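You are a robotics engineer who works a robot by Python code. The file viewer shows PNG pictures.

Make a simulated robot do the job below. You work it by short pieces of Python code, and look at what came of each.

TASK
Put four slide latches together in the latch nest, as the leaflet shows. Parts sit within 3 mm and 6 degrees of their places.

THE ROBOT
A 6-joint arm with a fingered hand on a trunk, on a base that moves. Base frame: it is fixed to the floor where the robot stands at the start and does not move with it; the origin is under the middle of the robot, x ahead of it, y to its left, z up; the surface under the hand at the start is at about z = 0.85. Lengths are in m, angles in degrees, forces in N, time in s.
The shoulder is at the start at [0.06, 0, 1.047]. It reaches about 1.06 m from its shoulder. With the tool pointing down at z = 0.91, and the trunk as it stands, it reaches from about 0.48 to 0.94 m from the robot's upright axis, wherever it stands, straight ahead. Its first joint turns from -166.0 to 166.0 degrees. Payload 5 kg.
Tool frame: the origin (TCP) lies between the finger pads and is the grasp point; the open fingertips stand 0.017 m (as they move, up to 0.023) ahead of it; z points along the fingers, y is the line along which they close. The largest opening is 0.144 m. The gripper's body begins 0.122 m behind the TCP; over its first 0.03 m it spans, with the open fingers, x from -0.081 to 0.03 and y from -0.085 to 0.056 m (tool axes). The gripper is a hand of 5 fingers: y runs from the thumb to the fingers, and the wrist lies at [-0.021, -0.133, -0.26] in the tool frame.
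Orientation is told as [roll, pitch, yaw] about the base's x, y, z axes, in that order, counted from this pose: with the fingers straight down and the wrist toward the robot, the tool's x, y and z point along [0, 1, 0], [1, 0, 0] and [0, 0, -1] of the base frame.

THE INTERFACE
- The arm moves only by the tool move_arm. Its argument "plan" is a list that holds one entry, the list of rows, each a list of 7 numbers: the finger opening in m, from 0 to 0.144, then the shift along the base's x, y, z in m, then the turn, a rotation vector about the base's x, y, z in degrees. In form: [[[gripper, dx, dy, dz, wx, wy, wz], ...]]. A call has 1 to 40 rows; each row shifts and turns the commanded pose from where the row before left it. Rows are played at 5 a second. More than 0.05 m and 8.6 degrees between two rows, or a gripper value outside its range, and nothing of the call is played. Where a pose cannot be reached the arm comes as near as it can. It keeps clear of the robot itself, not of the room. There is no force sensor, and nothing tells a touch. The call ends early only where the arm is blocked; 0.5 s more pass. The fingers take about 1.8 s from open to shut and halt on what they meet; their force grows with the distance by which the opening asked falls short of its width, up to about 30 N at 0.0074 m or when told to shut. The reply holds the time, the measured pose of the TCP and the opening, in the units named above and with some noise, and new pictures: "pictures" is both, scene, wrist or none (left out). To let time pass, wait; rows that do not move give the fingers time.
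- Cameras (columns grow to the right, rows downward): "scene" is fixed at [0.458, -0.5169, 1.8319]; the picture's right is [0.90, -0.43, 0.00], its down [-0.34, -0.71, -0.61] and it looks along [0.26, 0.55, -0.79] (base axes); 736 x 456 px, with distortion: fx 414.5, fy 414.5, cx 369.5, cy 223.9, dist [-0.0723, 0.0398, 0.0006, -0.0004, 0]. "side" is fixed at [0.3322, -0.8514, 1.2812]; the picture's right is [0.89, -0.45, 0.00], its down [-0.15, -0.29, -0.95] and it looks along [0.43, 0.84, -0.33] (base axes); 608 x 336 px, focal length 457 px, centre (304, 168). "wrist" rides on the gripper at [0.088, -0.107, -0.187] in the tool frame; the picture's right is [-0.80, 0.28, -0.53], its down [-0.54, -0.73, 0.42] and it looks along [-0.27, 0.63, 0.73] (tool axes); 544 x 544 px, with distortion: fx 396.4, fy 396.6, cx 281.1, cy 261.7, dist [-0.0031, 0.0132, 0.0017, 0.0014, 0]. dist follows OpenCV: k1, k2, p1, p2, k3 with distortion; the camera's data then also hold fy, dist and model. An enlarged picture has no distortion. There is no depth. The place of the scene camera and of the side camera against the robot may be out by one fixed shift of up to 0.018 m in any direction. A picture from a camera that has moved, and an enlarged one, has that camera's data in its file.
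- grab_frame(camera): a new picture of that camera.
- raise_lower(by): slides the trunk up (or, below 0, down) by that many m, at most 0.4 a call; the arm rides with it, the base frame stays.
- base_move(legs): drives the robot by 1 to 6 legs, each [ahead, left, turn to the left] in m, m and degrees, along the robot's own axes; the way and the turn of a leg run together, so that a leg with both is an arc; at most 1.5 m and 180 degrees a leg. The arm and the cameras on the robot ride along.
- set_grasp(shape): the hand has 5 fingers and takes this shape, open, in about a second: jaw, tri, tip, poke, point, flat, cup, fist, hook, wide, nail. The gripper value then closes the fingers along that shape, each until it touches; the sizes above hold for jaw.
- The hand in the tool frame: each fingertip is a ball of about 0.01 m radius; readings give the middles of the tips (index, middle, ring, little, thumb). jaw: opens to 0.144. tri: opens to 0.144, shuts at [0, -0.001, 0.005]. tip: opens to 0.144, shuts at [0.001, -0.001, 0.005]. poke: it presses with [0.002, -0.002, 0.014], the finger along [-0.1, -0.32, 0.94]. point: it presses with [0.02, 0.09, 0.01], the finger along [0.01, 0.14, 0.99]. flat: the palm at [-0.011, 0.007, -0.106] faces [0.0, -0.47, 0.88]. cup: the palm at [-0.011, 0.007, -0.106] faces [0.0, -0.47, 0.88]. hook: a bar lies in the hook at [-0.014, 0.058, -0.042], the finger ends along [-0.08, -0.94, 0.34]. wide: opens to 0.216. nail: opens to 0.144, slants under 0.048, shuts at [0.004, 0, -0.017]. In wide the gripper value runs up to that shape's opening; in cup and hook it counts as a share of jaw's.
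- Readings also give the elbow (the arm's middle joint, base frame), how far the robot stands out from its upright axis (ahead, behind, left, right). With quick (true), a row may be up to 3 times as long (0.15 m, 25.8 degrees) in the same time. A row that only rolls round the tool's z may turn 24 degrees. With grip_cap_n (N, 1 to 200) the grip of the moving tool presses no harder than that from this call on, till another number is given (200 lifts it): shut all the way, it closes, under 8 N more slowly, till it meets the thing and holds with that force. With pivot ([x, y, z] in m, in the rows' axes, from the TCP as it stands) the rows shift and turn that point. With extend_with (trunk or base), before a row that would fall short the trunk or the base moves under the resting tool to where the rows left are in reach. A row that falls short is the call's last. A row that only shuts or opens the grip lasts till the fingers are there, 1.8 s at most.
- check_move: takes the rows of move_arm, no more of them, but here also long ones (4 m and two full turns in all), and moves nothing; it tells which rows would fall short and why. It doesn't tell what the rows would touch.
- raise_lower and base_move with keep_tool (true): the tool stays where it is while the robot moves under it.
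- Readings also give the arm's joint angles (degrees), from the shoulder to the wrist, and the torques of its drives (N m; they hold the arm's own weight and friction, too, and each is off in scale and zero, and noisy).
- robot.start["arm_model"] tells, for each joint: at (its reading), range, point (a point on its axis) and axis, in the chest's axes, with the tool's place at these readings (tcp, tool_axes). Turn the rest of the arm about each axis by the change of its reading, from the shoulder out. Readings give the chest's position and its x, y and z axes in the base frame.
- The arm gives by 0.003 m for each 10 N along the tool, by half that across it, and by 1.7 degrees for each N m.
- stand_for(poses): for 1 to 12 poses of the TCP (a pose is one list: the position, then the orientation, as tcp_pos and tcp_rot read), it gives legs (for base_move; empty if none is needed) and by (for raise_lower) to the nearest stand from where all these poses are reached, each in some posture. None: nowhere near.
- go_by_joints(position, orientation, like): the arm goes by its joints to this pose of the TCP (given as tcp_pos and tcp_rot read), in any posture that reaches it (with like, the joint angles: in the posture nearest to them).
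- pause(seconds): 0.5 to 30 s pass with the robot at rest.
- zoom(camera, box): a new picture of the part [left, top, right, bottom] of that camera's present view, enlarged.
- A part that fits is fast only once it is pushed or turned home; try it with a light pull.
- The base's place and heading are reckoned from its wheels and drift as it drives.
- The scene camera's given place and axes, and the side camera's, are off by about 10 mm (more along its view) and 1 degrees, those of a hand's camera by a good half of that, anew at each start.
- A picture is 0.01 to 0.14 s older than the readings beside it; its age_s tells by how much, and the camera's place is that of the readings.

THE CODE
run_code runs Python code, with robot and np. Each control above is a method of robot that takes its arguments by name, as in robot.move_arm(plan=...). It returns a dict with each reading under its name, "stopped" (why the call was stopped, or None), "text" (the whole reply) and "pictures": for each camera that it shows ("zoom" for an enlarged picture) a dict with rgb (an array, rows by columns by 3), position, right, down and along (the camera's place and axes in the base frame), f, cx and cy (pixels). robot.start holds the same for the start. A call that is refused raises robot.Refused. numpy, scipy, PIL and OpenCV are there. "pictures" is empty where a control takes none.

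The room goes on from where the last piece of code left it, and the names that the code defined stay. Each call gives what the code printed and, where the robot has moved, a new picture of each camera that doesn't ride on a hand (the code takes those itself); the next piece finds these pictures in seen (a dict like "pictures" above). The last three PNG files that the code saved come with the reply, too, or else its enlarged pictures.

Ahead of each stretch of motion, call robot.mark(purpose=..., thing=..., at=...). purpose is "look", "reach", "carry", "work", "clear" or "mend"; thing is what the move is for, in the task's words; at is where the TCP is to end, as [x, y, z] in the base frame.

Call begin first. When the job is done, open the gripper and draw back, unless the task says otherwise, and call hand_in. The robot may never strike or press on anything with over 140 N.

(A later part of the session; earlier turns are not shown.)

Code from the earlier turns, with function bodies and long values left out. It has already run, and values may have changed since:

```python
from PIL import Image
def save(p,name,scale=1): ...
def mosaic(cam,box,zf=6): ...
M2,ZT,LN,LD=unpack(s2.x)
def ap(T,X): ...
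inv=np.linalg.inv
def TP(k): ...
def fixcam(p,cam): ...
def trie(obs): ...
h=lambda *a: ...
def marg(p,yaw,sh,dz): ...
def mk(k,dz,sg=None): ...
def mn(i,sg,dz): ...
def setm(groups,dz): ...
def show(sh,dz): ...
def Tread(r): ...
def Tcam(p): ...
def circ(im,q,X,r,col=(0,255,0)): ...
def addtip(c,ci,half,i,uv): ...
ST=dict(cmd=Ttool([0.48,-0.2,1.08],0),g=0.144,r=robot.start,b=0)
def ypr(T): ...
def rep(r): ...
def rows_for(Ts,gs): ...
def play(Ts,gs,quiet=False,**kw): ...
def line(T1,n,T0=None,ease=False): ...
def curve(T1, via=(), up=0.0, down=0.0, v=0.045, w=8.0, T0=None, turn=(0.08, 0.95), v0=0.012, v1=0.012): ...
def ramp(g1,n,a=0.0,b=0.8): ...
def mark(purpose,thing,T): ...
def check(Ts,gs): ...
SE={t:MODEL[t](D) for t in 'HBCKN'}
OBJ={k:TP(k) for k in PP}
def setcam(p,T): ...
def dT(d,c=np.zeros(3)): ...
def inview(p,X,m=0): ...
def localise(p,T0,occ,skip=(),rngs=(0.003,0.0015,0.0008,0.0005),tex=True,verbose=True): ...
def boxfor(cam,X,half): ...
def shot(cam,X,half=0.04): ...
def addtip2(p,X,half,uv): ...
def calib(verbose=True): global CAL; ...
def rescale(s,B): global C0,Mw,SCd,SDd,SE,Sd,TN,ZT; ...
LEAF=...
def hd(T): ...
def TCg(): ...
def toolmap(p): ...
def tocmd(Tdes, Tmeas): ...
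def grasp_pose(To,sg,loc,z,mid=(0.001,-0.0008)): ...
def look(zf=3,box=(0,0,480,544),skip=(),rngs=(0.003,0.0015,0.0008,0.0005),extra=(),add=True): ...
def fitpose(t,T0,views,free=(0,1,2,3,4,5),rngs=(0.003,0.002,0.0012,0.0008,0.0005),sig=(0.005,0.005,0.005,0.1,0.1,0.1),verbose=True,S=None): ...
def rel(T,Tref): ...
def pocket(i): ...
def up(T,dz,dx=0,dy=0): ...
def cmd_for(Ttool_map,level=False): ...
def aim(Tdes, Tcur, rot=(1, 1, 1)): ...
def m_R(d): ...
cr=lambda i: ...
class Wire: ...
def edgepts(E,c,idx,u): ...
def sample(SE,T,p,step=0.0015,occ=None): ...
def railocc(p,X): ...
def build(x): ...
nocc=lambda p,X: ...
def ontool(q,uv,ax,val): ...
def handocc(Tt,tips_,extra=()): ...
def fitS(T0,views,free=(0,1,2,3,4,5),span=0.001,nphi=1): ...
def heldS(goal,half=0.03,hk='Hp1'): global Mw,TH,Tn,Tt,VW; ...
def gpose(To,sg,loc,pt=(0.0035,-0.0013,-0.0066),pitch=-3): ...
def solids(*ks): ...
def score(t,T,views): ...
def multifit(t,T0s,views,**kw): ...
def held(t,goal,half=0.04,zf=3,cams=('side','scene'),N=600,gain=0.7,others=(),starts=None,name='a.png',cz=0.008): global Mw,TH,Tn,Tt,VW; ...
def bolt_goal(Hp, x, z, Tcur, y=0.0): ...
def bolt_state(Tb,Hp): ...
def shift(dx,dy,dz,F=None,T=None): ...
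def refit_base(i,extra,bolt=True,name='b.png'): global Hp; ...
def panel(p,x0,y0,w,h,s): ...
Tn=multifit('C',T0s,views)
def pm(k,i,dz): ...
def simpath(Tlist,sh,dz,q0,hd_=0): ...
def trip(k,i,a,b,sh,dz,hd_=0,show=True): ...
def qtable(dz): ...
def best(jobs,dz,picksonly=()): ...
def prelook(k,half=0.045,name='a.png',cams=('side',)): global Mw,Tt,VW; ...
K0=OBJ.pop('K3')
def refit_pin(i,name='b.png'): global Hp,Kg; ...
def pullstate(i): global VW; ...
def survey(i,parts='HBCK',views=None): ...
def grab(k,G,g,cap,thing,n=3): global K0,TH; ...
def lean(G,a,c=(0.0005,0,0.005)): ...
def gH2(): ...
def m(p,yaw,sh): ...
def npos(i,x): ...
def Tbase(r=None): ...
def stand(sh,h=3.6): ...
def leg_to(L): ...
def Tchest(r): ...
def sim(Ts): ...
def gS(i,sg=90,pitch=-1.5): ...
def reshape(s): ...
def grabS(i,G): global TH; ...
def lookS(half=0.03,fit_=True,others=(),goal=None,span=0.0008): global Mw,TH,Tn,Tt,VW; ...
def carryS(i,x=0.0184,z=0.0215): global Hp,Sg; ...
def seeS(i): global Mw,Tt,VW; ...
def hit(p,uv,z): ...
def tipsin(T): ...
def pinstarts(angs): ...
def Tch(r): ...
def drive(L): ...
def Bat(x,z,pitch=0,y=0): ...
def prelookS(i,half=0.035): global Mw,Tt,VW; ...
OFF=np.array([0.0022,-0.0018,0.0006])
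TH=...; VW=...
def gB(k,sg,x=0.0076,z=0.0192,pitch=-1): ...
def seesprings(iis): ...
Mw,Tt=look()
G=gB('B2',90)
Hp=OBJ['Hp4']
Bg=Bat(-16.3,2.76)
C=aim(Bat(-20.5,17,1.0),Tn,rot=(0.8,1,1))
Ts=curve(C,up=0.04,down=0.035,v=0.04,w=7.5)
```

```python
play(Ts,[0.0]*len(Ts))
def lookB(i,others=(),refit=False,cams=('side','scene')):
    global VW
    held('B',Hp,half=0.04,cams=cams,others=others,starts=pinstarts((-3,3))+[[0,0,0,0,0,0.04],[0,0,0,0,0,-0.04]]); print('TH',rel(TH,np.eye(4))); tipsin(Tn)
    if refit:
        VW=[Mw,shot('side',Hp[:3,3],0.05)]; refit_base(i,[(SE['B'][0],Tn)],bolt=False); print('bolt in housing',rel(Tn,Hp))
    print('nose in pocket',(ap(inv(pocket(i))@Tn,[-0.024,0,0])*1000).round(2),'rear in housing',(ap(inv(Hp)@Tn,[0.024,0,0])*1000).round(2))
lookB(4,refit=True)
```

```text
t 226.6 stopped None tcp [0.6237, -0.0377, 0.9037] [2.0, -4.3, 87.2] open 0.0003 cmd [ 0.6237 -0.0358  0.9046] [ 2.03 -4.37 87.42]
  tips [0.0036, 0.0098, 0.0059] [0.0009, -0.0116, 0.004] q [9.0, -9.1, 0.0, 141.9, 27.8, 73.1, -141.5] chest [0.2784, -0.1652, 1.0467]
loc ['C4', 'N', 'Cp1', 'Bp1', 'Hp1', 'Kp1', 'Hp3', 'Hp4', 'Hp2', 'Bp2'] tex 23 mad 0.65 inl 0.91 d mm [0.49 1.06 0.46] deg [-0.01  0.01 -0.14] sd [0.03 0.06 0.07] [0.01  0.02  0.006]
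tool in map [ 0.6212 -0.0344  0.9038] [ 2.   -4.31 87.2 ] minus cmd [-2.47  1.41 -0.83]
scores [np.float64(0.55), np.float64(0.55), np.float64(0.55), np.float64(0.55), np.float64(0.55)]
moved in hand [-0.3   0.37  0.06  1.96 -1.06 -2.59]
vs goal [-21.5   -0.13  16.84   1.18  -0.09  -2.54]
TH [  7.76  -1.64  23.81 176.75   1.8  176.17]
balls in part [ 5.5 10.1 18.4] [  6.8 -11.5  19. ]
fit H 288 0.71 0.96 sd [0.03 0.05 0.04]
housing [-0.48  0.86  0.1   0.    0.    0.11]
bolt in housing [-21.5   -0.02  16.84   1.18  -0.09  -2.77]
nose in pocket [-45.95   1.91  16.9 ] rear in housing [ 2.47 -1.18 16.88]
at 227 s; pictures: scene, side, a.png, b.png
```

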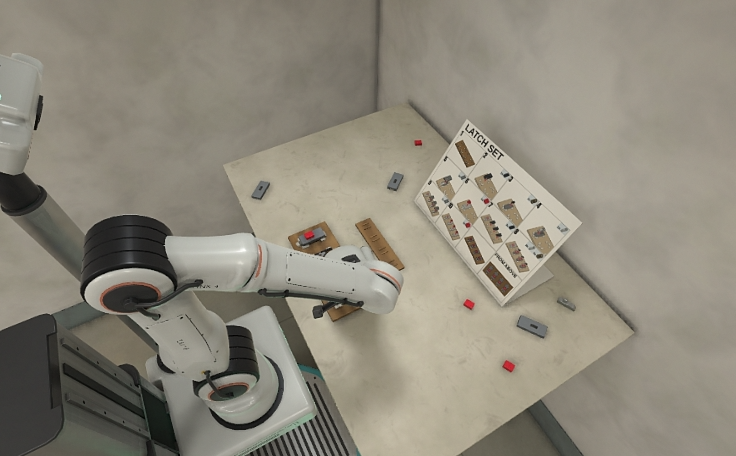

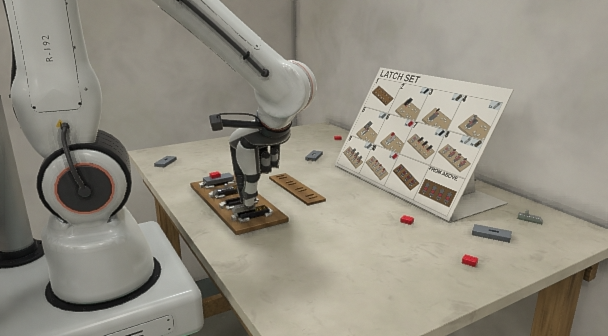

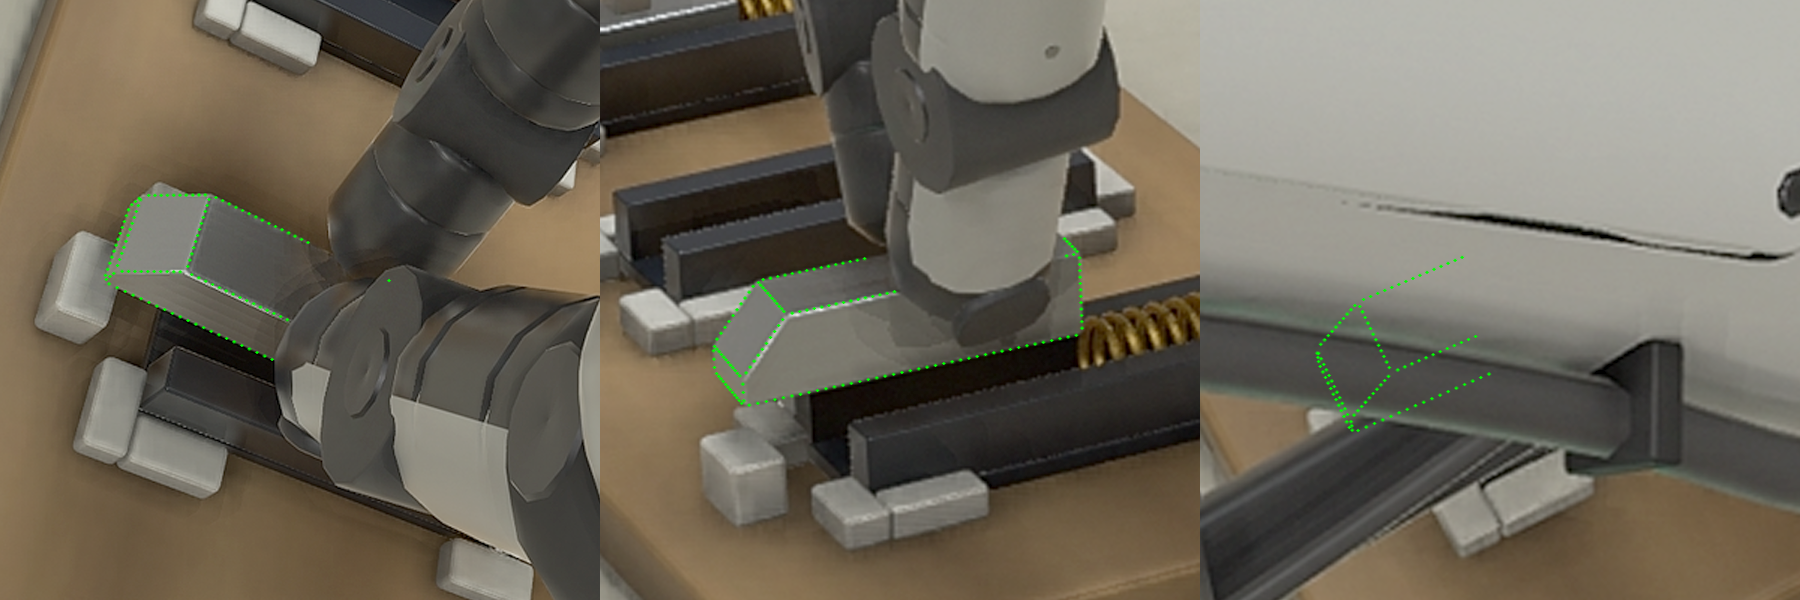

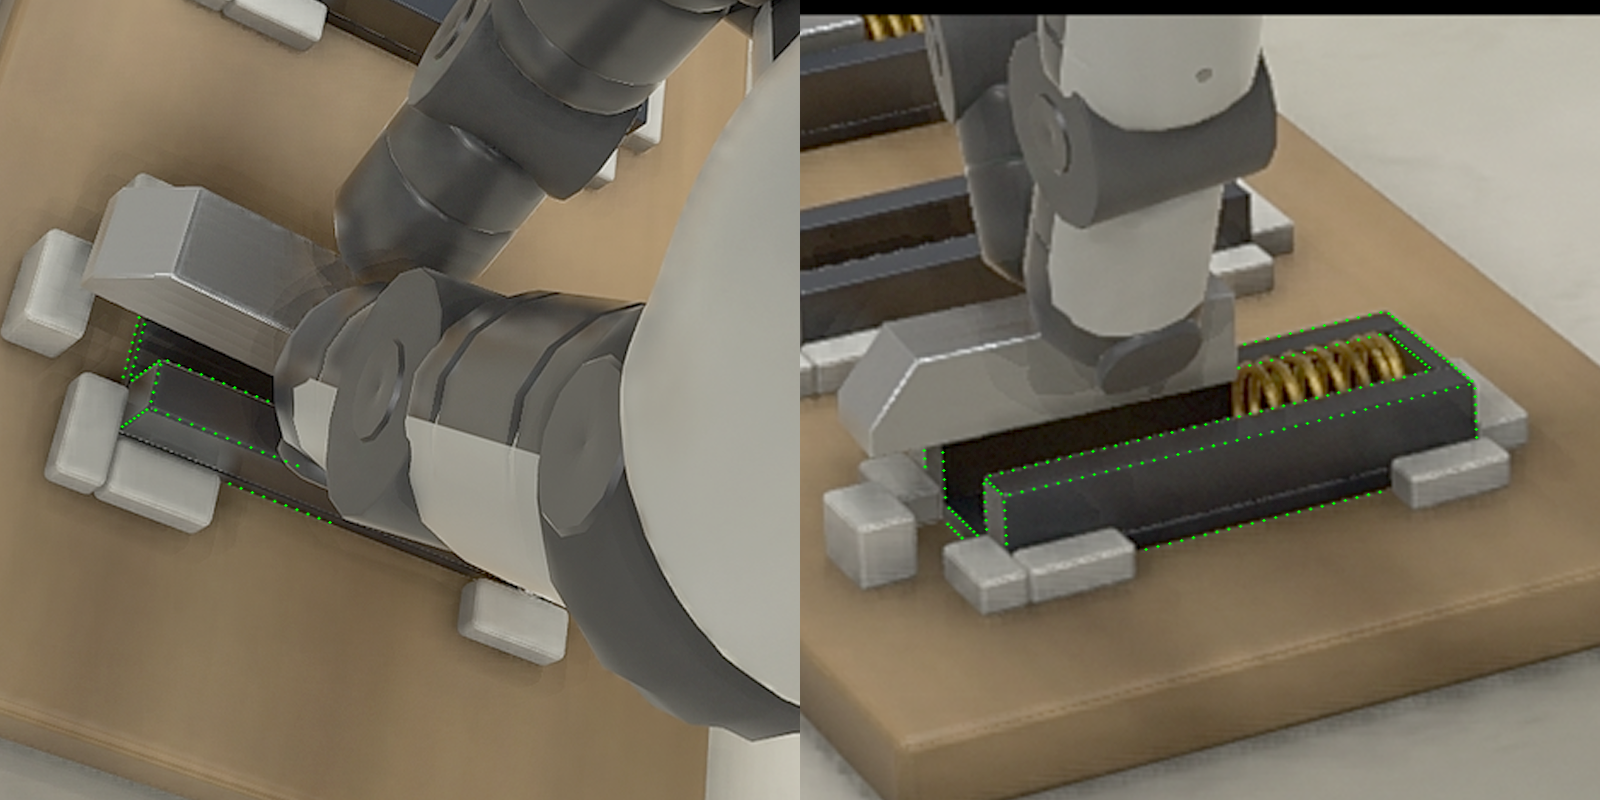

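```python
C=aim(Bat(-20.4,13.6,0.7),Tn,rot=(0.5,1,1))
play(line(C,2),[0.0]*2)
lookB(4,cams=('side',))
```

```text
t 227.3 stopped None tcp [0.6248, -0.0351, 0.901] [3.1, -3.9, 89.8] open 0.0 cmd [ 0.6251 -0.0351  0.9013] [ 2.8  -3.74 90.14]
  tips [0.0036, 0.0098, 0.0059] [0.0019, -0.0122, 0.0047] q [7.9, -6.8, 0.0, 139.9, 25.8, 74.4, -142.0] chest [0.2786, -0.1651, 1.0467]
loc ['C4', 'N', 'Cp1', 'Bp1', 'Hp1', 'Kp1', 'Hp3', 'Hp4', 'Hp2', 'Bp2'] tex 12 mad 0.68 inl 0.92 d mm [0.84 0.65 0.3 ] deg [-0.03 -0.01 -0.06] sd [0.03 0.05 0.07] [0.01  0.024 0.006]
tool in map [ 0.6224 -0.0329  0.9012] [ 3.11 -3.74 89.91] minus cmd [-2.68  2.19 -0.08]
scores [np.float64(0.7), np.float64(0.7), np.float64(0.7), np.float64(0.7), np.float64(0.69)]
moved in hand [-0.15  0.55 -0.2   1.21 -0.11 -1.47]
vs goal [-20.85   1.38  14.21   1.87   0.96  -1.46]
TH [  7.93  -1.11  24.05 178.     1.99 177.63]
balls in part [ 5.4 10.1 18.3] [  6.2 -12.   18.7]
nose in pocket [-45.32   2.76  14.71] rear in housing [ 3.14  0.77 13.8 ]
at 227 s; pictures: scene, side, a.png
```

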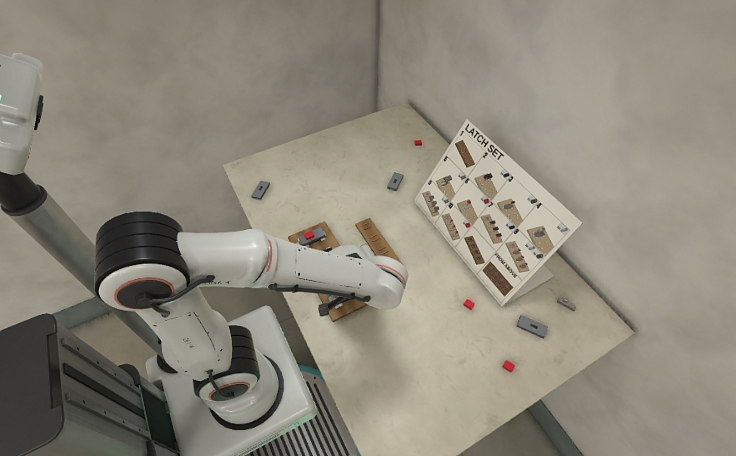

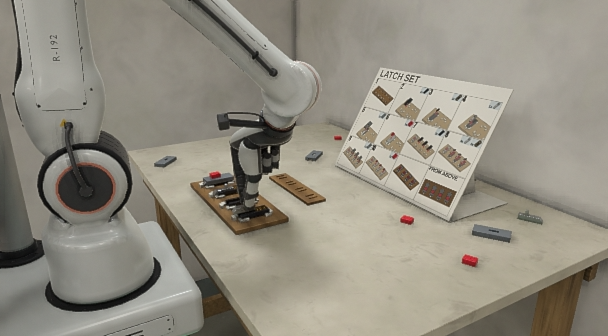

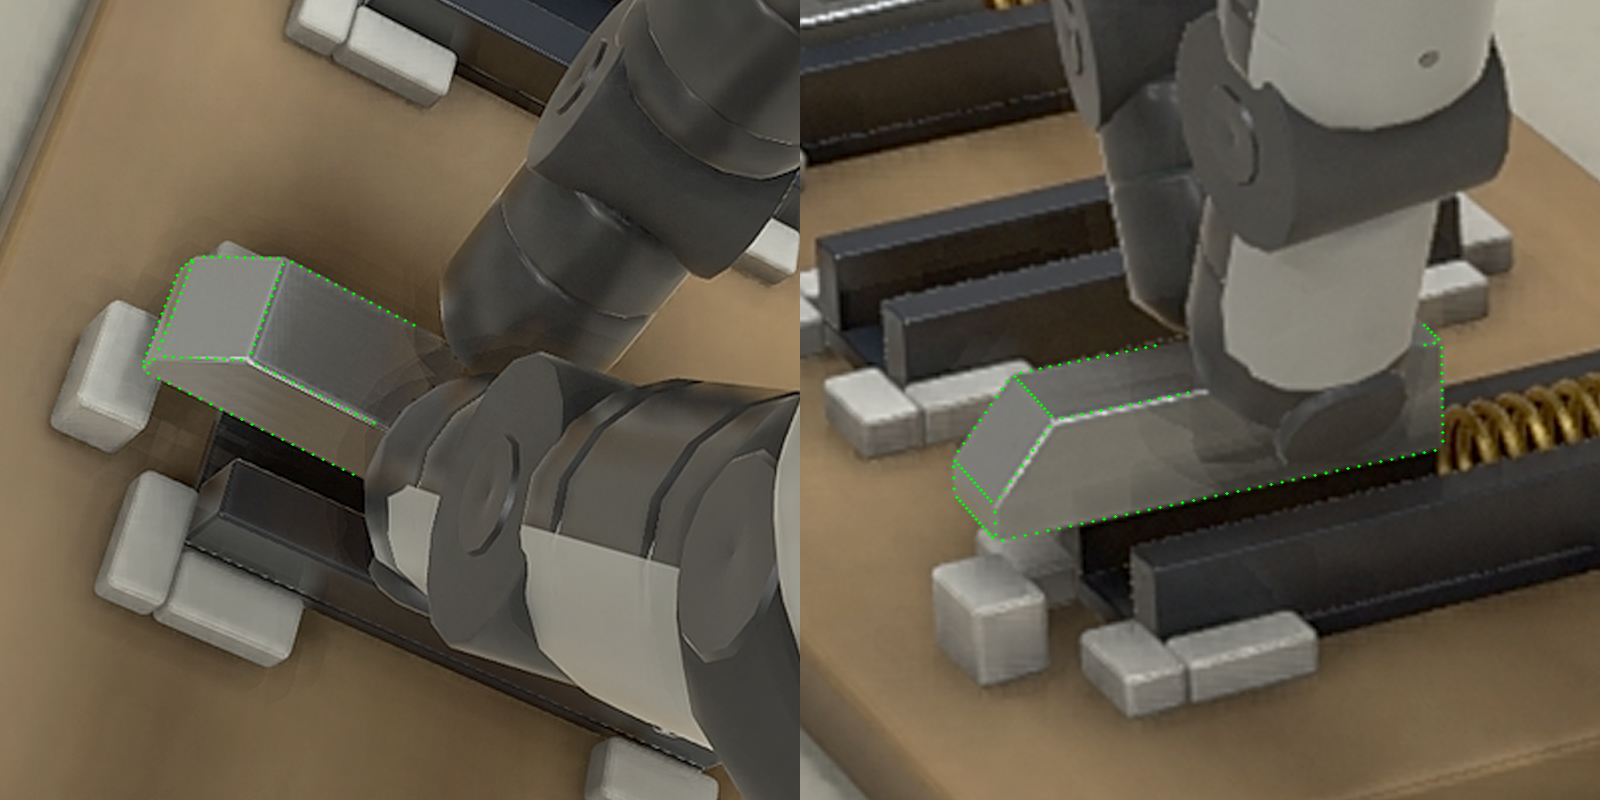

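```python
C=aim(Bat(-20.4,12.9,0.9,y=0.15),Tn,rot=(0,0,0.8))
play([C],[0.0])
lookB(4,cams=('side',))
```

```text
t 228.0 stopped None tcp [0.6271, -0.0366, 0.8996] [3.1, -3.7, 90.9] open 0.0 cmd [ 0.6256 -0.0361  0.9   ] [ 2.8  -3.75 91.31]
  tips [0.0036, 0.0098, 0.0059] [0.0019, -0.0122, 0.0047] q [8.0, -6.0, 0.0, 139.4, 25.3, 74.8, -143.0] chest [0.2785, -0.1652, 1.0467]
loc ['C4', 'N', 'Cp1', 'Bp1', 'Hp1', 'Kp1', 'Hp3', 'Hp4', 'Hp2', 'Bp2'] tex 13 mad 0.67 inl 0.92 d mm [ 1.26 -0.08  1.62] deg [ 0.03  0.13 -0.07] sd [0.02 0.05 0.06] [0.009 0.023 0.006]
tool in map [ 0.6235 -0.0346  0.8995] [ 3.09 -3.73 90.92] minus cmd [-2.15  1.51 -0.51]
scores [np.float64(0.69), np.float64(0.69), np.float64(0.69), np.float64(0.69), np.float64(0.69)]
moved in hand [ 0.04  0.01  0.1   1.18 -0.55 -0.13]
vs goal [-19.85  -0.54  12.57   3.04   0.4   -0.59]
TH [  7.89  -1.09  23.94 179.19   2.54 177.74]
balls in part [ 5.5 10.5 18. ] [  6.4 -11.6  18.8]
nose in pocket [-44.33   0.48  12.83] rear in housing [ 4.15 -0.79 12.4 ]
at 228 s; pictures: scene, side, a.png
```

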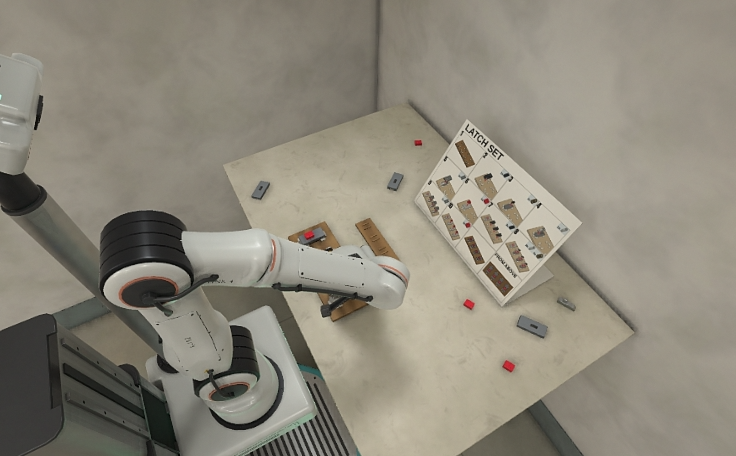

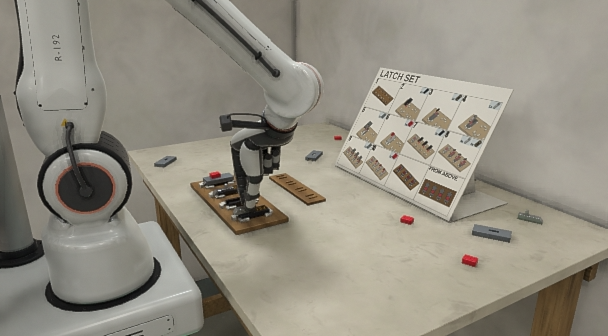

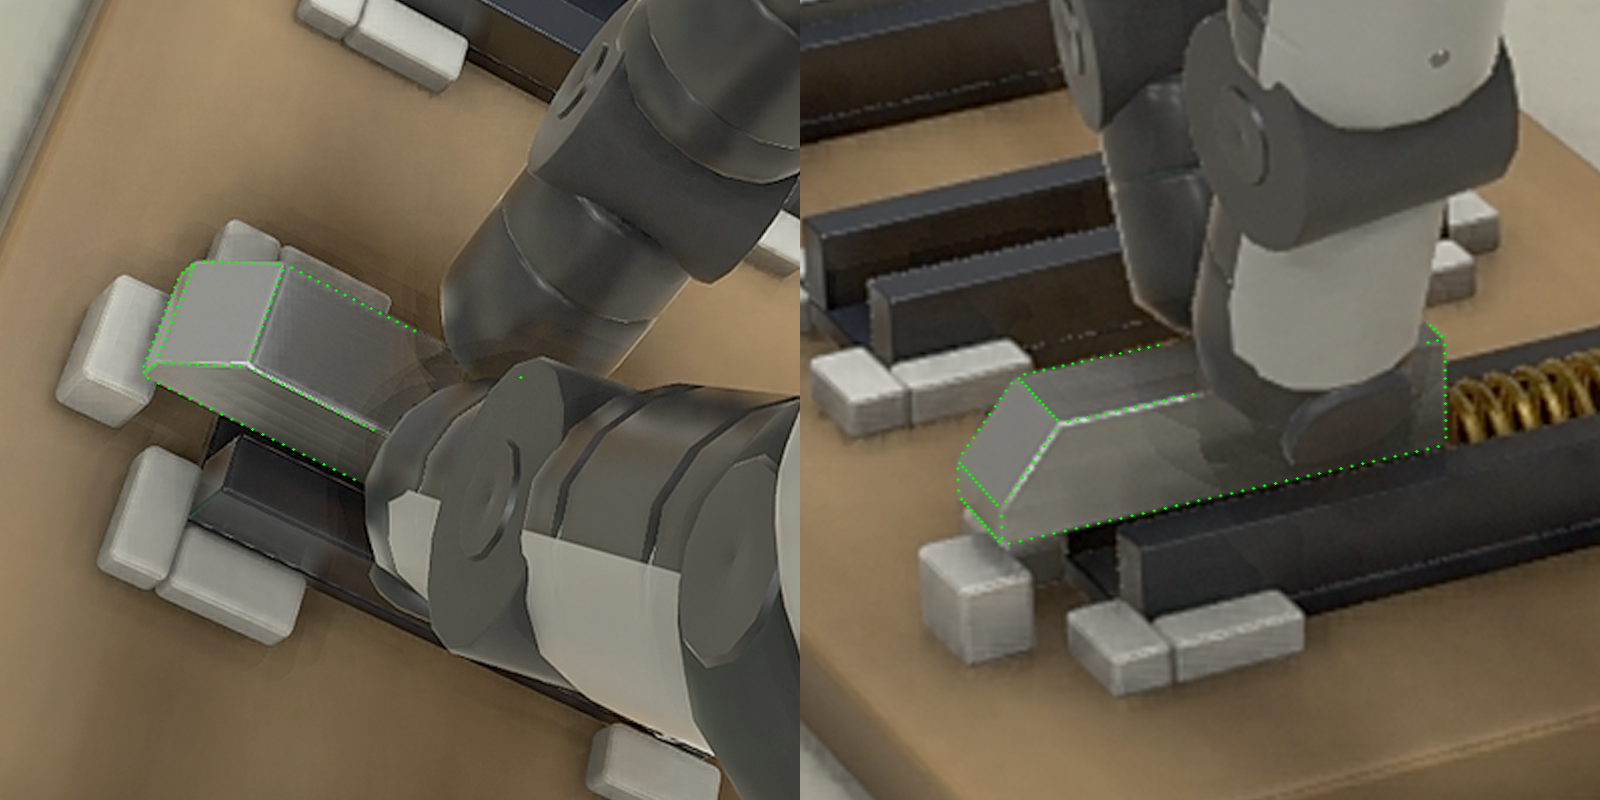

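```python
C1=aim(Bat(-20.0,12.3,0.8,y=-0.2),Tn,rot=(0.6,1,0.6)); C2=shift(0,0,-2.2,T=C1)
play([C1,C2],[0.0]*2)
lookB(4,others=('Hp4','N'),cams=('side',))
```

```text
t 228.7 stopped None tcp [0.6268, -0.0355, 0.8979] [3.4, -2.1, 91.4] open 0.0 cmd [ 0.6256 -0.0349  0.8975] [ 3.15 -1.92 91.67]
  tips [0.0036, 0.0098, 0.0059] [0.0012, -0.0118, 0.0045] q [6.4, -5.9, 0.0, 139.1, 24.4, 73.5, -140.7] chest [0.2785, -0.1652, 1.0467]
loc ['C4', 'N', 'Cp1', 'Bp1', 'Hp1', 'Kp1', 'Hp3', 'Hp4', 'Hp2', 'Bp2'] tex 11 mad 0.67 inl 0.92 d mm [ 1.59 -0.27  0.45] deg [-0.07  0.07 -0.19] sd [0.02 0.04 0.06] [0.009 0.024 0.006]
tool in map [ 0.6233 -0.0333  0.8973] [ 3.37 -2.05 91.42] minus cmd [-2.25  1.68 -0.21]
scores [np.float64(0.58), np.float64(0.58), np.float64(0.58), np.float64(0.58), np.float64(0.58)]
moved in hand [ 0.18 -0.2  -0.22 -0.98  0.2   0.35]
vs goal [-19.9   -0.18  10.17   0.39   0.94   0.26]
TH [  7.69  -1.29  24.15 178.19   2.33 177.39]
balls in part [ 5.3 10.3 18.4] [  6.8 -11.4  19. ]
nose in pocket [-44.37   0.48  10.66] rear in housing [ 4.1  -0.08  9.77]
at 229 s; pictures: scene, side, a.png
```

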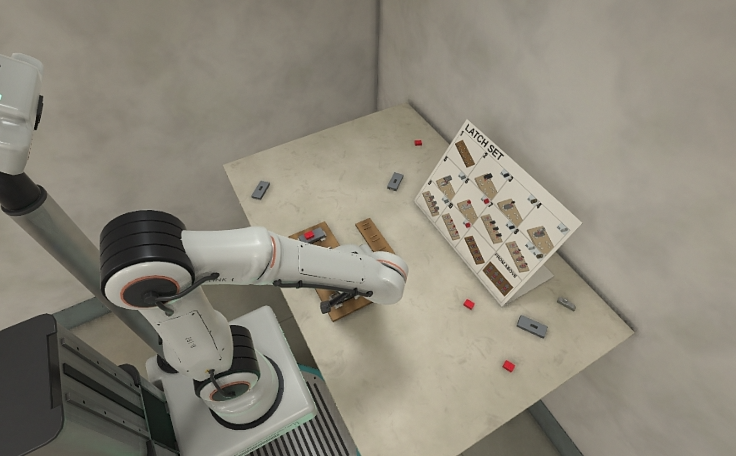

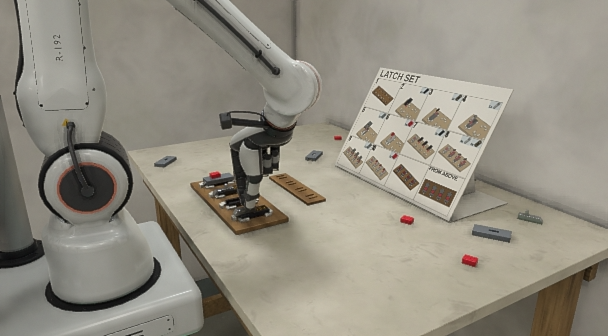

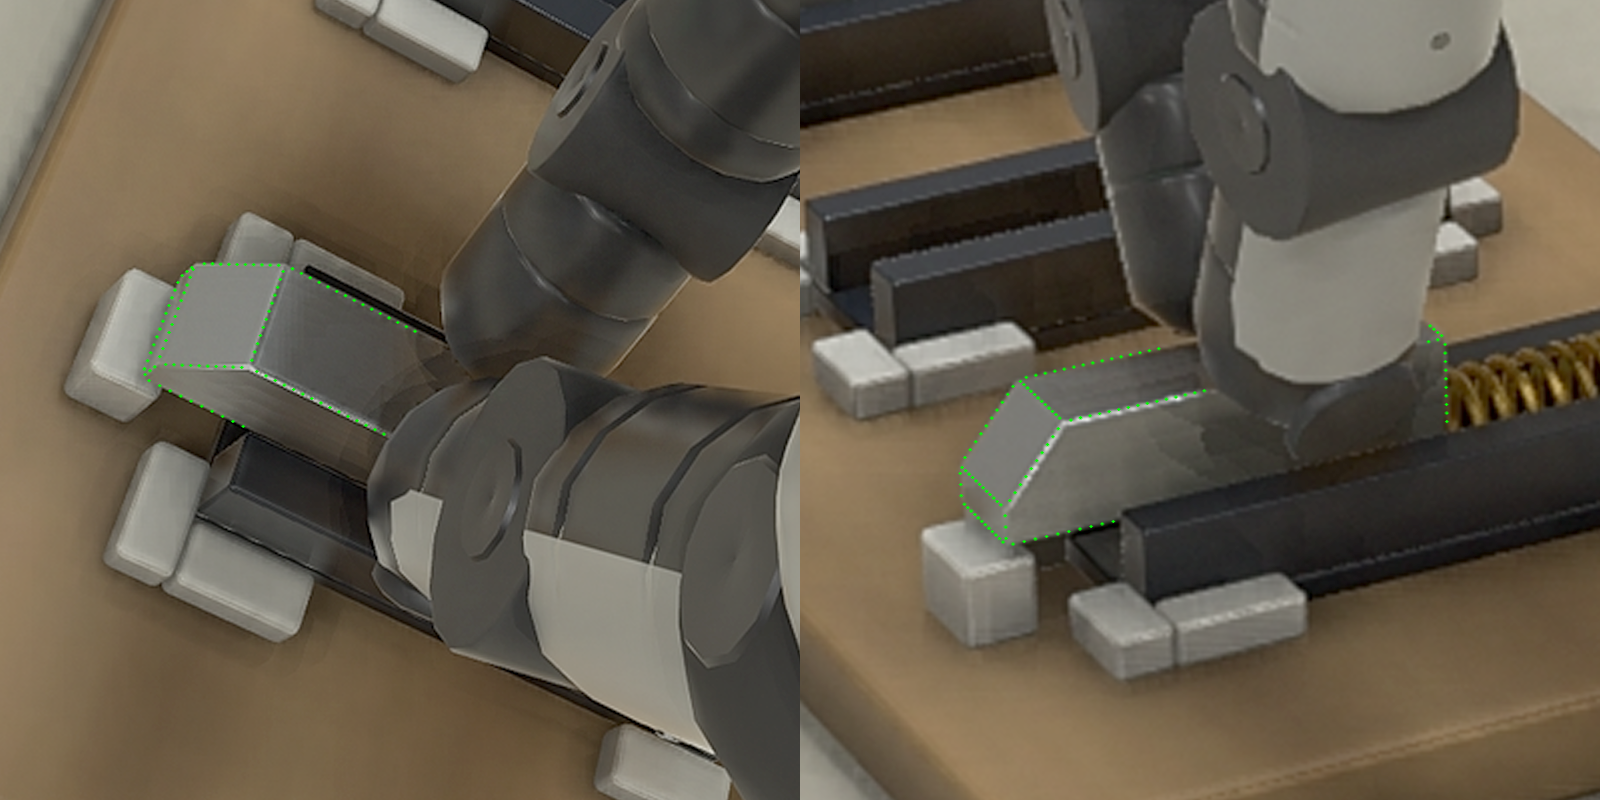

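```python
play([shift(1.5,0,-0.2),shift(3.0,0,-0.3),shift(4.2,0,-0.4)],[0.0]*3)
lookB(4,others=('Hp4','N'),cams=('side',))
```

```text
t 229.7 stopped None tcp [0.6304, -0.0356, 0.8977] [3.4, -2.1, 91.4] open 0.0 cmd [ 0.6298 -0.0347  0.8971] [ 3.15 -1.92 91.67]
  tips [0.0036, 0.0098, 0.0059] [0.0012, -0.0118, 0.0045] q [6.4, -5.2, 0.0, 138.4, 24.5, 73.5, -140.7] chest [0.2785, -0.1652, 1.0467]
loc ['C4', 'N', 'Cp1', 'Bp1', 'Hp1', 'Kp1', 'Hp3', 'Hp4', 'Hp2', 'Bp2'] tex 6 mad 0.67 inl 0.92 d mm [ 1.26 -0.21  0.21] deg [-0.03  0.02  0.06] sd [0.02 0.05 0.07] [0.01  0.024 0.006]
tool in map [ 0.6277 -0.0332  0.8968] [ 3.36 -2.14 91.4 ] minus cmd [-2.07  1.47 -0.3 ]
scores [np.float64(0.58), np.float64(0.58), np.float64(0.58), np.float64(0.58), np.float64(0.58)]
moved in hand [0.01 0.32 0.09 0.67 0.03 0.96]
vs goal [-15.52  -0.05   9.76   1.16   0.94   1.19]
TH [  7.71  -0.97  24.07 178.82   2.27 176.43]
balls in part [ 5.5 10.1 18.2] [  6.6 -11.6  19.1]
nose in pocket [-39.99   0.23  10.26] rear in housing [8.47 0.45 9.37]
at 230 s; pictures: scene, side, a.png
```

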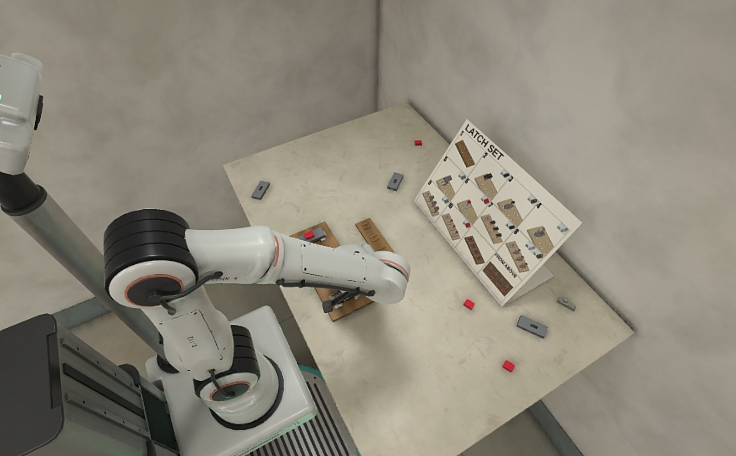

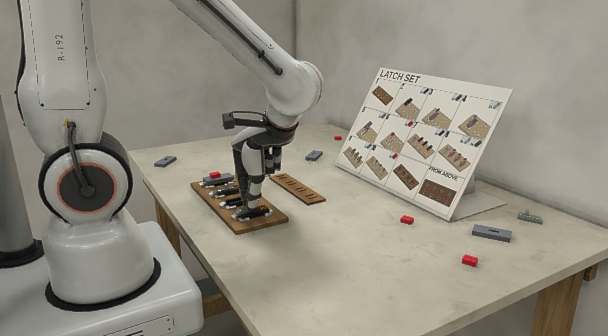

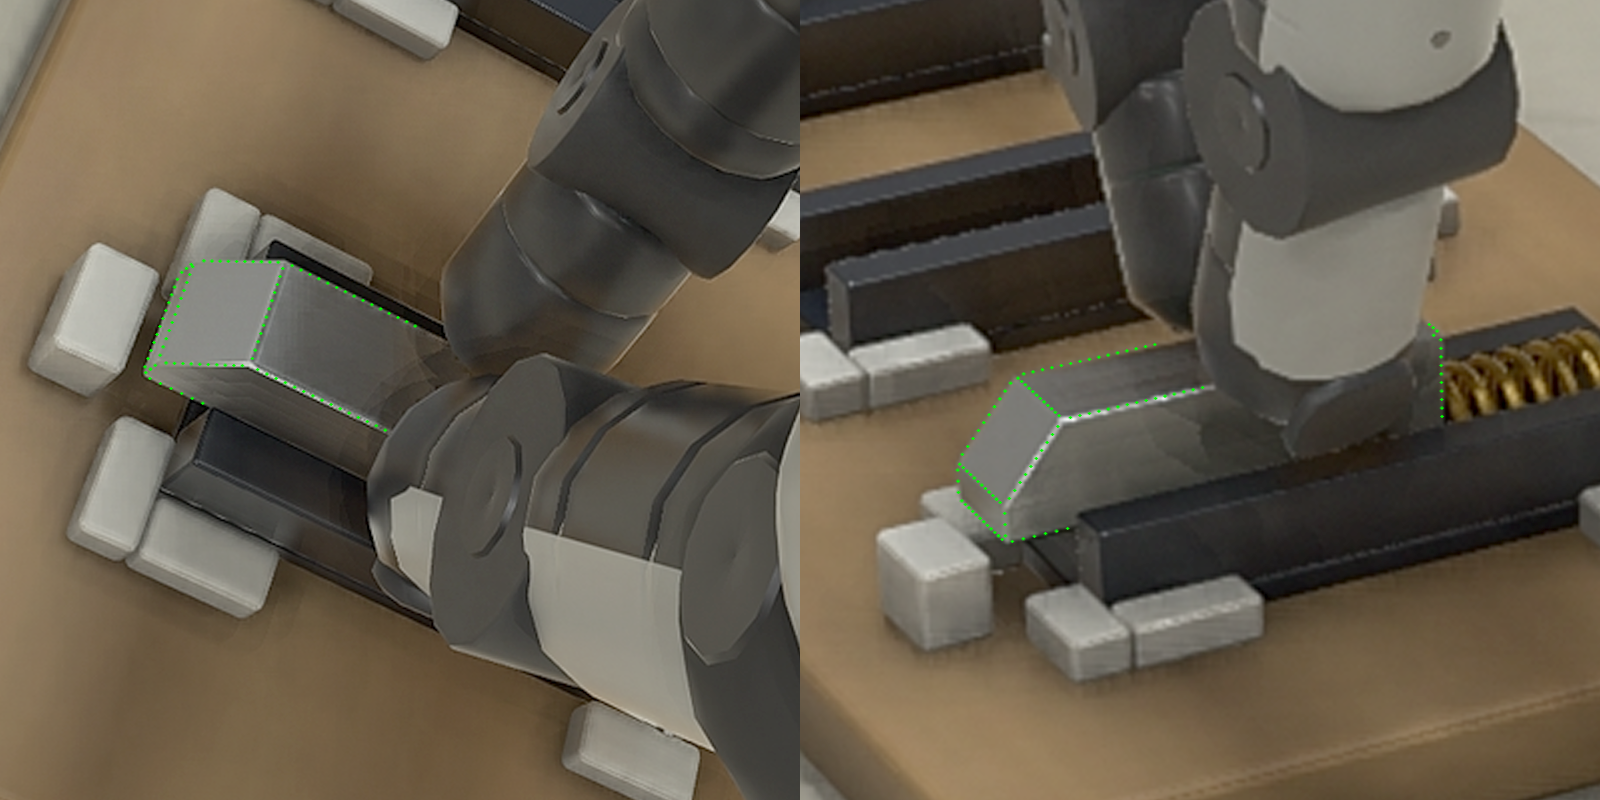

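```python
play([shift(-0.1,0,-2.3),shift(-0.2,0,-4.7),shift(-0.3,0,-6.7)],[0.0]*3)
lookB(4,others=('Hp4','N'),cams=('side',))
```

```text
t 230.8 stopped None tcp [0.6314, -0.0343, 0.8909] [3.2, -2.2, 91.4] open 0.0 cmd [ 0.6295 -0.0347  0.8904] [ 3.15 -1.92 91.67]
  tips [0.0036, 0.0098, 0.0059] [0.0012, -0.0118, 0.0045] q [6.4, -4.4, 0.0, 138.7, 25.3, 72.6, -141.3] chest [0.2784, -0.1652, 1.0467]
loc ['C4', 'N', 'Cp1', 'Bp1', 'Hp1', 'Kp1', 'Hp3', 'Hp4', 'Hp2', 'Bp2'] tex 12 mad 0.68 inl 0.91 d mm [ 0.51 -0.02 -0.81] deg [-0.03 -0.04 -0.01] sd [0.02 0.05 0.07] [0.009 0.022 0.006]
tool in map [ 0.6277 -0.0331  0.8907] [ 3.35 -2.15 91.4 ] minus cmd [-1.82  1.61  0.35]
scores [np.float64(0.63), np.float64(0.62), np.float64(0.62), np.float64(0.6), np.float64(0.59)]
moved in hand [ 0.09  0.63 -0.42  1.88 -0.09  0.78]
vs goal [-15.48   0.72   3.3    3.06   0.82   1.97]
TH [   7.64   -0.35   24.5  -179.34    2.35  175.65]
balls in part [ 5.6 10.  18.3] [  6.4 -11.7  19.9]
nose in pocket [-39.94   0.67   3.75] rear in housing [8.5  1.54 2.96]
at 231 s; pictures: scene, side, a.png
```

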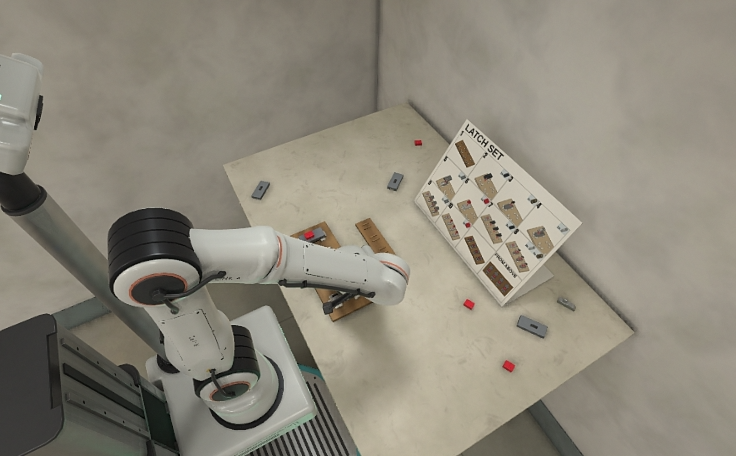

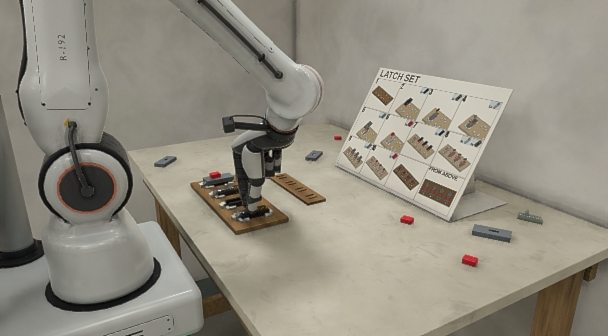

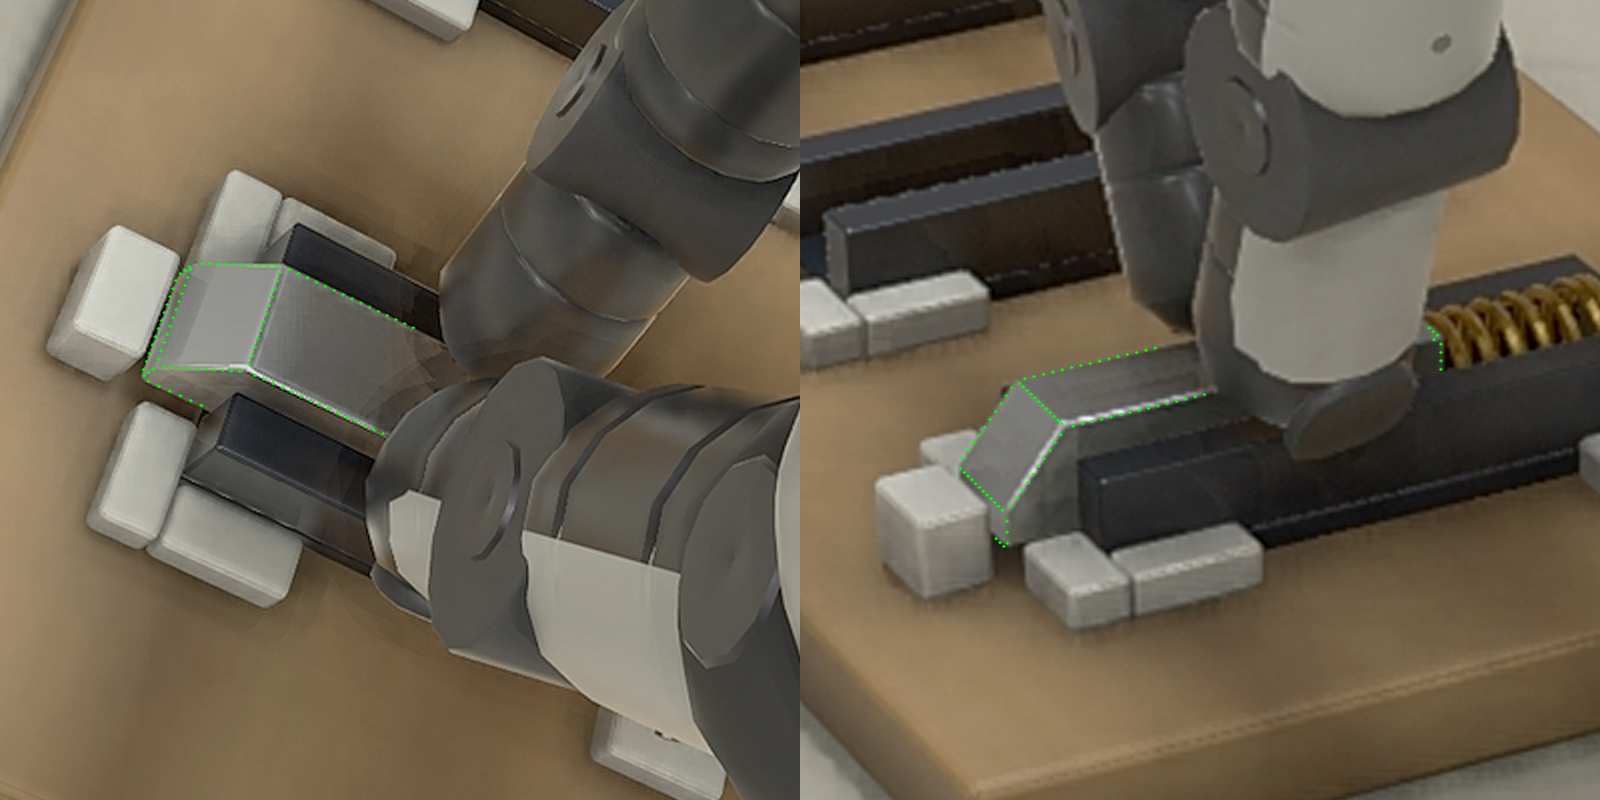

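```python
mark('clear','bolt',shift(0,0,25))
play([shift(-0.2,0,0)],[0.022]); OBJ['Bp4']=Bat(-15.6,2.76)
def handspheres(g,shape='tip'):
    A=np.array; h=g/2+0.011
    if shape=='nail' and g<0.048:
        i=A([0.003,h,-0.016]); t=A([0.003,-h,-0.018]); d=i+[0.001,0.018,-0.008]; pp=i+[0.003,0.035,-0.026]; ip=t+[0.003,-0.024,-0.009]
        caps=[(i,d,0.0105),(d,pp,0.012),(pp,A([0.012,0.035,-0.105]),0.014),(t,ip,0.012),(ip,A([0.008,-0.055,-0.07]),0.0145),(A([0.008,-0.055,-0.07]),A([0.01,-0.05,-0.12]),0.016)]
    else:
        i=A([0,h,0.006]); t=A([0,-h,0.004]); d=i+[0.001,0.014,-0.016]; pp=i*[1,0,1]+[0.003,0.55*i[1]+0.03,-0.042]; ip=t+[0.002,-0.011,-0.024]
        caps=[(i,d,0.012),(d,pp,0.012),(pp,A([0.012,0.035,-0.105]),0.016),(t,ip,0.013),(ip,A([0.008,-0.05,-0.075]),0.0145),(A([0.008,-0.05,-0.075]),A([0.01,-0.05,-0.12]),0.018)]
    caps+=[(A([0.002,-0.052,-0.12]),A([-0.01,-0.06,-0.16]),0.03),(A([-0.013,0.004,-0.05]),A([-0.013,0.036,-0.04]),0.0135),(A([-0.013,0.036,-0.04]),A([-0.066,0.03,-0.055]),0.015),(A([-0.013,0.036,-0.04]),A([-0.013,0.035,-0.1]),0.015),(A([0.012,0.035,-0.105]),A([-0.066,0.035,-0.11]),0.02),(A([-0.03,0.02,-0.1]),A([-0.021,-0.133,-0.26]),0.05),(A([0.088,-0.107,-0.187]),A([0.0,-0.11,-0.23]),0.028),(A([-0.021,-0.133,-0.26]),A([-0.021,-0.17,-0.31]),0.062)]
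    return np.concatenate([a+np.outer(np.linspace(0,1,7),b-a) for a,b,r in caps]),np.repeat([c[2] for c in caps],7)
Lf=np.array(LEAF); lu=(Lf[1]-Lf[0]); LW=np.linalg.norm(lu); lu/=LW; lv=Lf[3]-Lf[0]; lv-=lu*(lv@lu); LH=np.linalg.norm(lv); lv/=LH; ln=np.cross(lu,lv)
def leafclear(Ts,g=0.022,shape='tip'):
    P,R=handspheres(g,shape); out=[]
    for T in Ts:
        X=ap(T,P)-OFF-Lf[0]; a,b,c=X@lu,X@lv,X@ln
        d=np.sqrt((a-np.clip(a,-0.003,LW+0.003))**2+(b-np.clip(b,-0.003,LH+0.01))**2+np.maximum(np.abs(c)-0.004,0)**2)-R; out.append(d.min())
    return (np.array(out)*1000).round(0)
def gB(k,sg,x=0.0084,z=0.0197,pitch=-2): return gpose(OBJ[k],sg-3.5,(x,0,z),pt=(0.0012,-0.0003,0.0047),pitch=pitch)
G=gB('B3',-90); print(G[:3,3],ypr(G))
C=cmd_for(G); C[2,3]+=0.018
Cu=shift(0,0,22); Ts=[shift(0,0,8),Cu]+curve(C,via=[(0.88,-0.27,0.935),(1.04,-0.335,0.93)],up=0.02,down=0.025,T0=Cu,v0=0.025,turn=(0.05,0.7))
print(np.c_[np.array([np.r_[T[:3,3],ypr(T)] for T in Ts]).round(3),leafclear(Ts)]); print(sim(Ts+[cmd_for(G)]).round(0)); check(Ts+[cmd_for(G)],[0.022]*(len(Ts)+1)); print(leafclear([cmd_for(G)]))
```

```text
t 232.4 stopped None tcp [0.6301, -0.0363, 0.8893] [3.3, -2.0, 91.4] open 0.0216 cmd [ 0.6293 -0.0347  0.8904] [ 3.15 -1.92 91.67]
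  tips [0.0008, 0.0207, 0.006] [-0.0002, -0.0232, 0.0051] q [6.4, -4.6, 0.0, 138.9, 25.3, 72.5, -141.3] chest [0.2785, -0.1652, 1.0467]
[ 1.1488 -0.2934  0.8758] [ 0.     -2.     25.1868]
[[  0.629  -0.035   0.898   3.149  -1.915  91.665 272.   ]
 [  0.629  -0.035   0.912   3.149  -1.915  91.665 277.   ]
 [  0.648  -0.052   0.926   3.149  -1.915  91.662 267.   ]
 [  0.679  -0.081   0.931   2.896  -1.922  86.319 242.   ]
 [  0.711  -0.111   0.932   2.583  -1.93   79.717 216.   ]
 [  0.743  -0.142   0.933   2.233  -1.94   72.329 191.   ]
 [  0.776  -0.171   0.934   1.862  -1.95   64.495 166.   ]
 [  0.809  -0.199   0.934   1.489  -1.96   56.624 142.   ]
 [  0.842  -0.227   0.934   1.116  -1.97   48.752 118.   ]
 [  0.878  -0.253   0.934   0.752  -1.98   41.06  102.   ]
 [  0.915  -0.277   0.933   0.417  -1.989  33.996  72.   ]
 [  0.954  -0.299   0.933   0.126  -1.997  27.851  55.   ]
 [  0.996  -0.309   0.931   0.     -2.     25.187  44.   ]
 [  1.04   -0.313   0.928   0.     -2.     25.187  44.   ]
 [  1.085  -0.315   0.925   0.     -2.     25.187  44.   ]
 [  1.12   -0.306   0.918   0.     -2.     25.187  50.   ]
 [  1.144  -0.298   0.908   0.     -2.     25.187  59.   ]
 [  1.151  -0.295   0.894   0.     -2.     25.187  59.   ]]
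[[   6.   -6.  139.   24.   73. -140.    0.]
 [   6.   -7.  138.   23.   76. -139.    0.]
 [   8.   -6.  134.   20.   79. -141.    0.]
 [  13.   -3.  130.   20.   80. -140.    0.]
 [  17.    0.  127.   21.   78. -138.    0.]
 [  21.    3.  123.   23.   76. -134.    0.]
 [  24.    6.  120.   25.   73. -130.    0.]
 [  26.    8.  116.   28.   68. -124.    0.]
 [  27.   11.  113.   31.   64. -118.    0.]
 [  28.   15.  108.   32.   59. -111.    0.]
 [  28.   18.  103.   33.   55. -103.    0.]
 [  27.   23.   97.   32.   51.  -95.    0.]
 [  26.   28.   89.   30.   50.  -89.    0.]
 [  25.   35.   79.   27.   52.  -85.    0.]
 [  24.   43.   67.   23.   56.  -81.    0.]
 [  22.   49.   56.   19.   58.  -77.    0.]
 [  21.   55.   49.   17.   60.  -74.    0.]
 [  21.   57.   47.   17.   59.  -74.    0.]
 [  21.   58.   48.   19.   57.  -75.    0.]]
[60.]
at 232 s; pictures: scene, side
```

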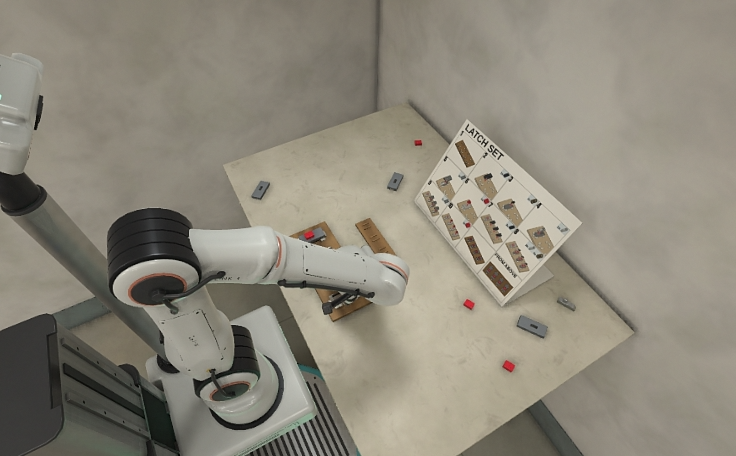

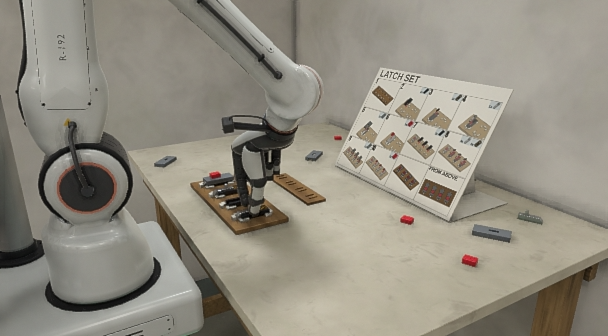

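```python
p=seen['scene']; print('rear skirting foot',hit(p,(529,410),0).round(2),hit(p,(567,452),0).round(2),'table far right',hit(p,(634,331),ZT).round(3))
P,R=handspheres(0.022); print('hand max x',(ap(G,P)[:,0]+R).max())
if hit(p,(529,410),0)[0]>1.29:
    mark('reach','bolt',cmd_for(G))
    play(Ts,[0.022]*len(Ts))
    prelook('B3',half=0.04)
    Image.open('a.png').save('c.png')
```

```text
rear skirting foot [ 1.25 -0.4   0.  ] [ 1.28 -0.59  0.  ] table far right [ 1.235 -0.422  0.851]
hand max x 1.2265065927872827
at 232 s; pictures: none, as the robot has not moved
```

```python
a=fixcam(mosaic('scene',(480,280,700,456),3),'scene'); b=fixcam(mosaic('scene',(330,0,480,160),3),'scene'); c=fixcam(mosaic('side',(440,140,608,336),3),'side')
print(a['rgb'].shape,b['rgb'].shape,c['rgb'].shape)
save(a,'a.png',2); save(b,'b.png',1.5); save(c,'c.png',1.5)
WA,WB,WC=a,b,c
```

```text
(523, 736, 3) (477, 736, 3) (587, 608, 3)
at 232 s; pictures: a.png, b.png, c.png
```

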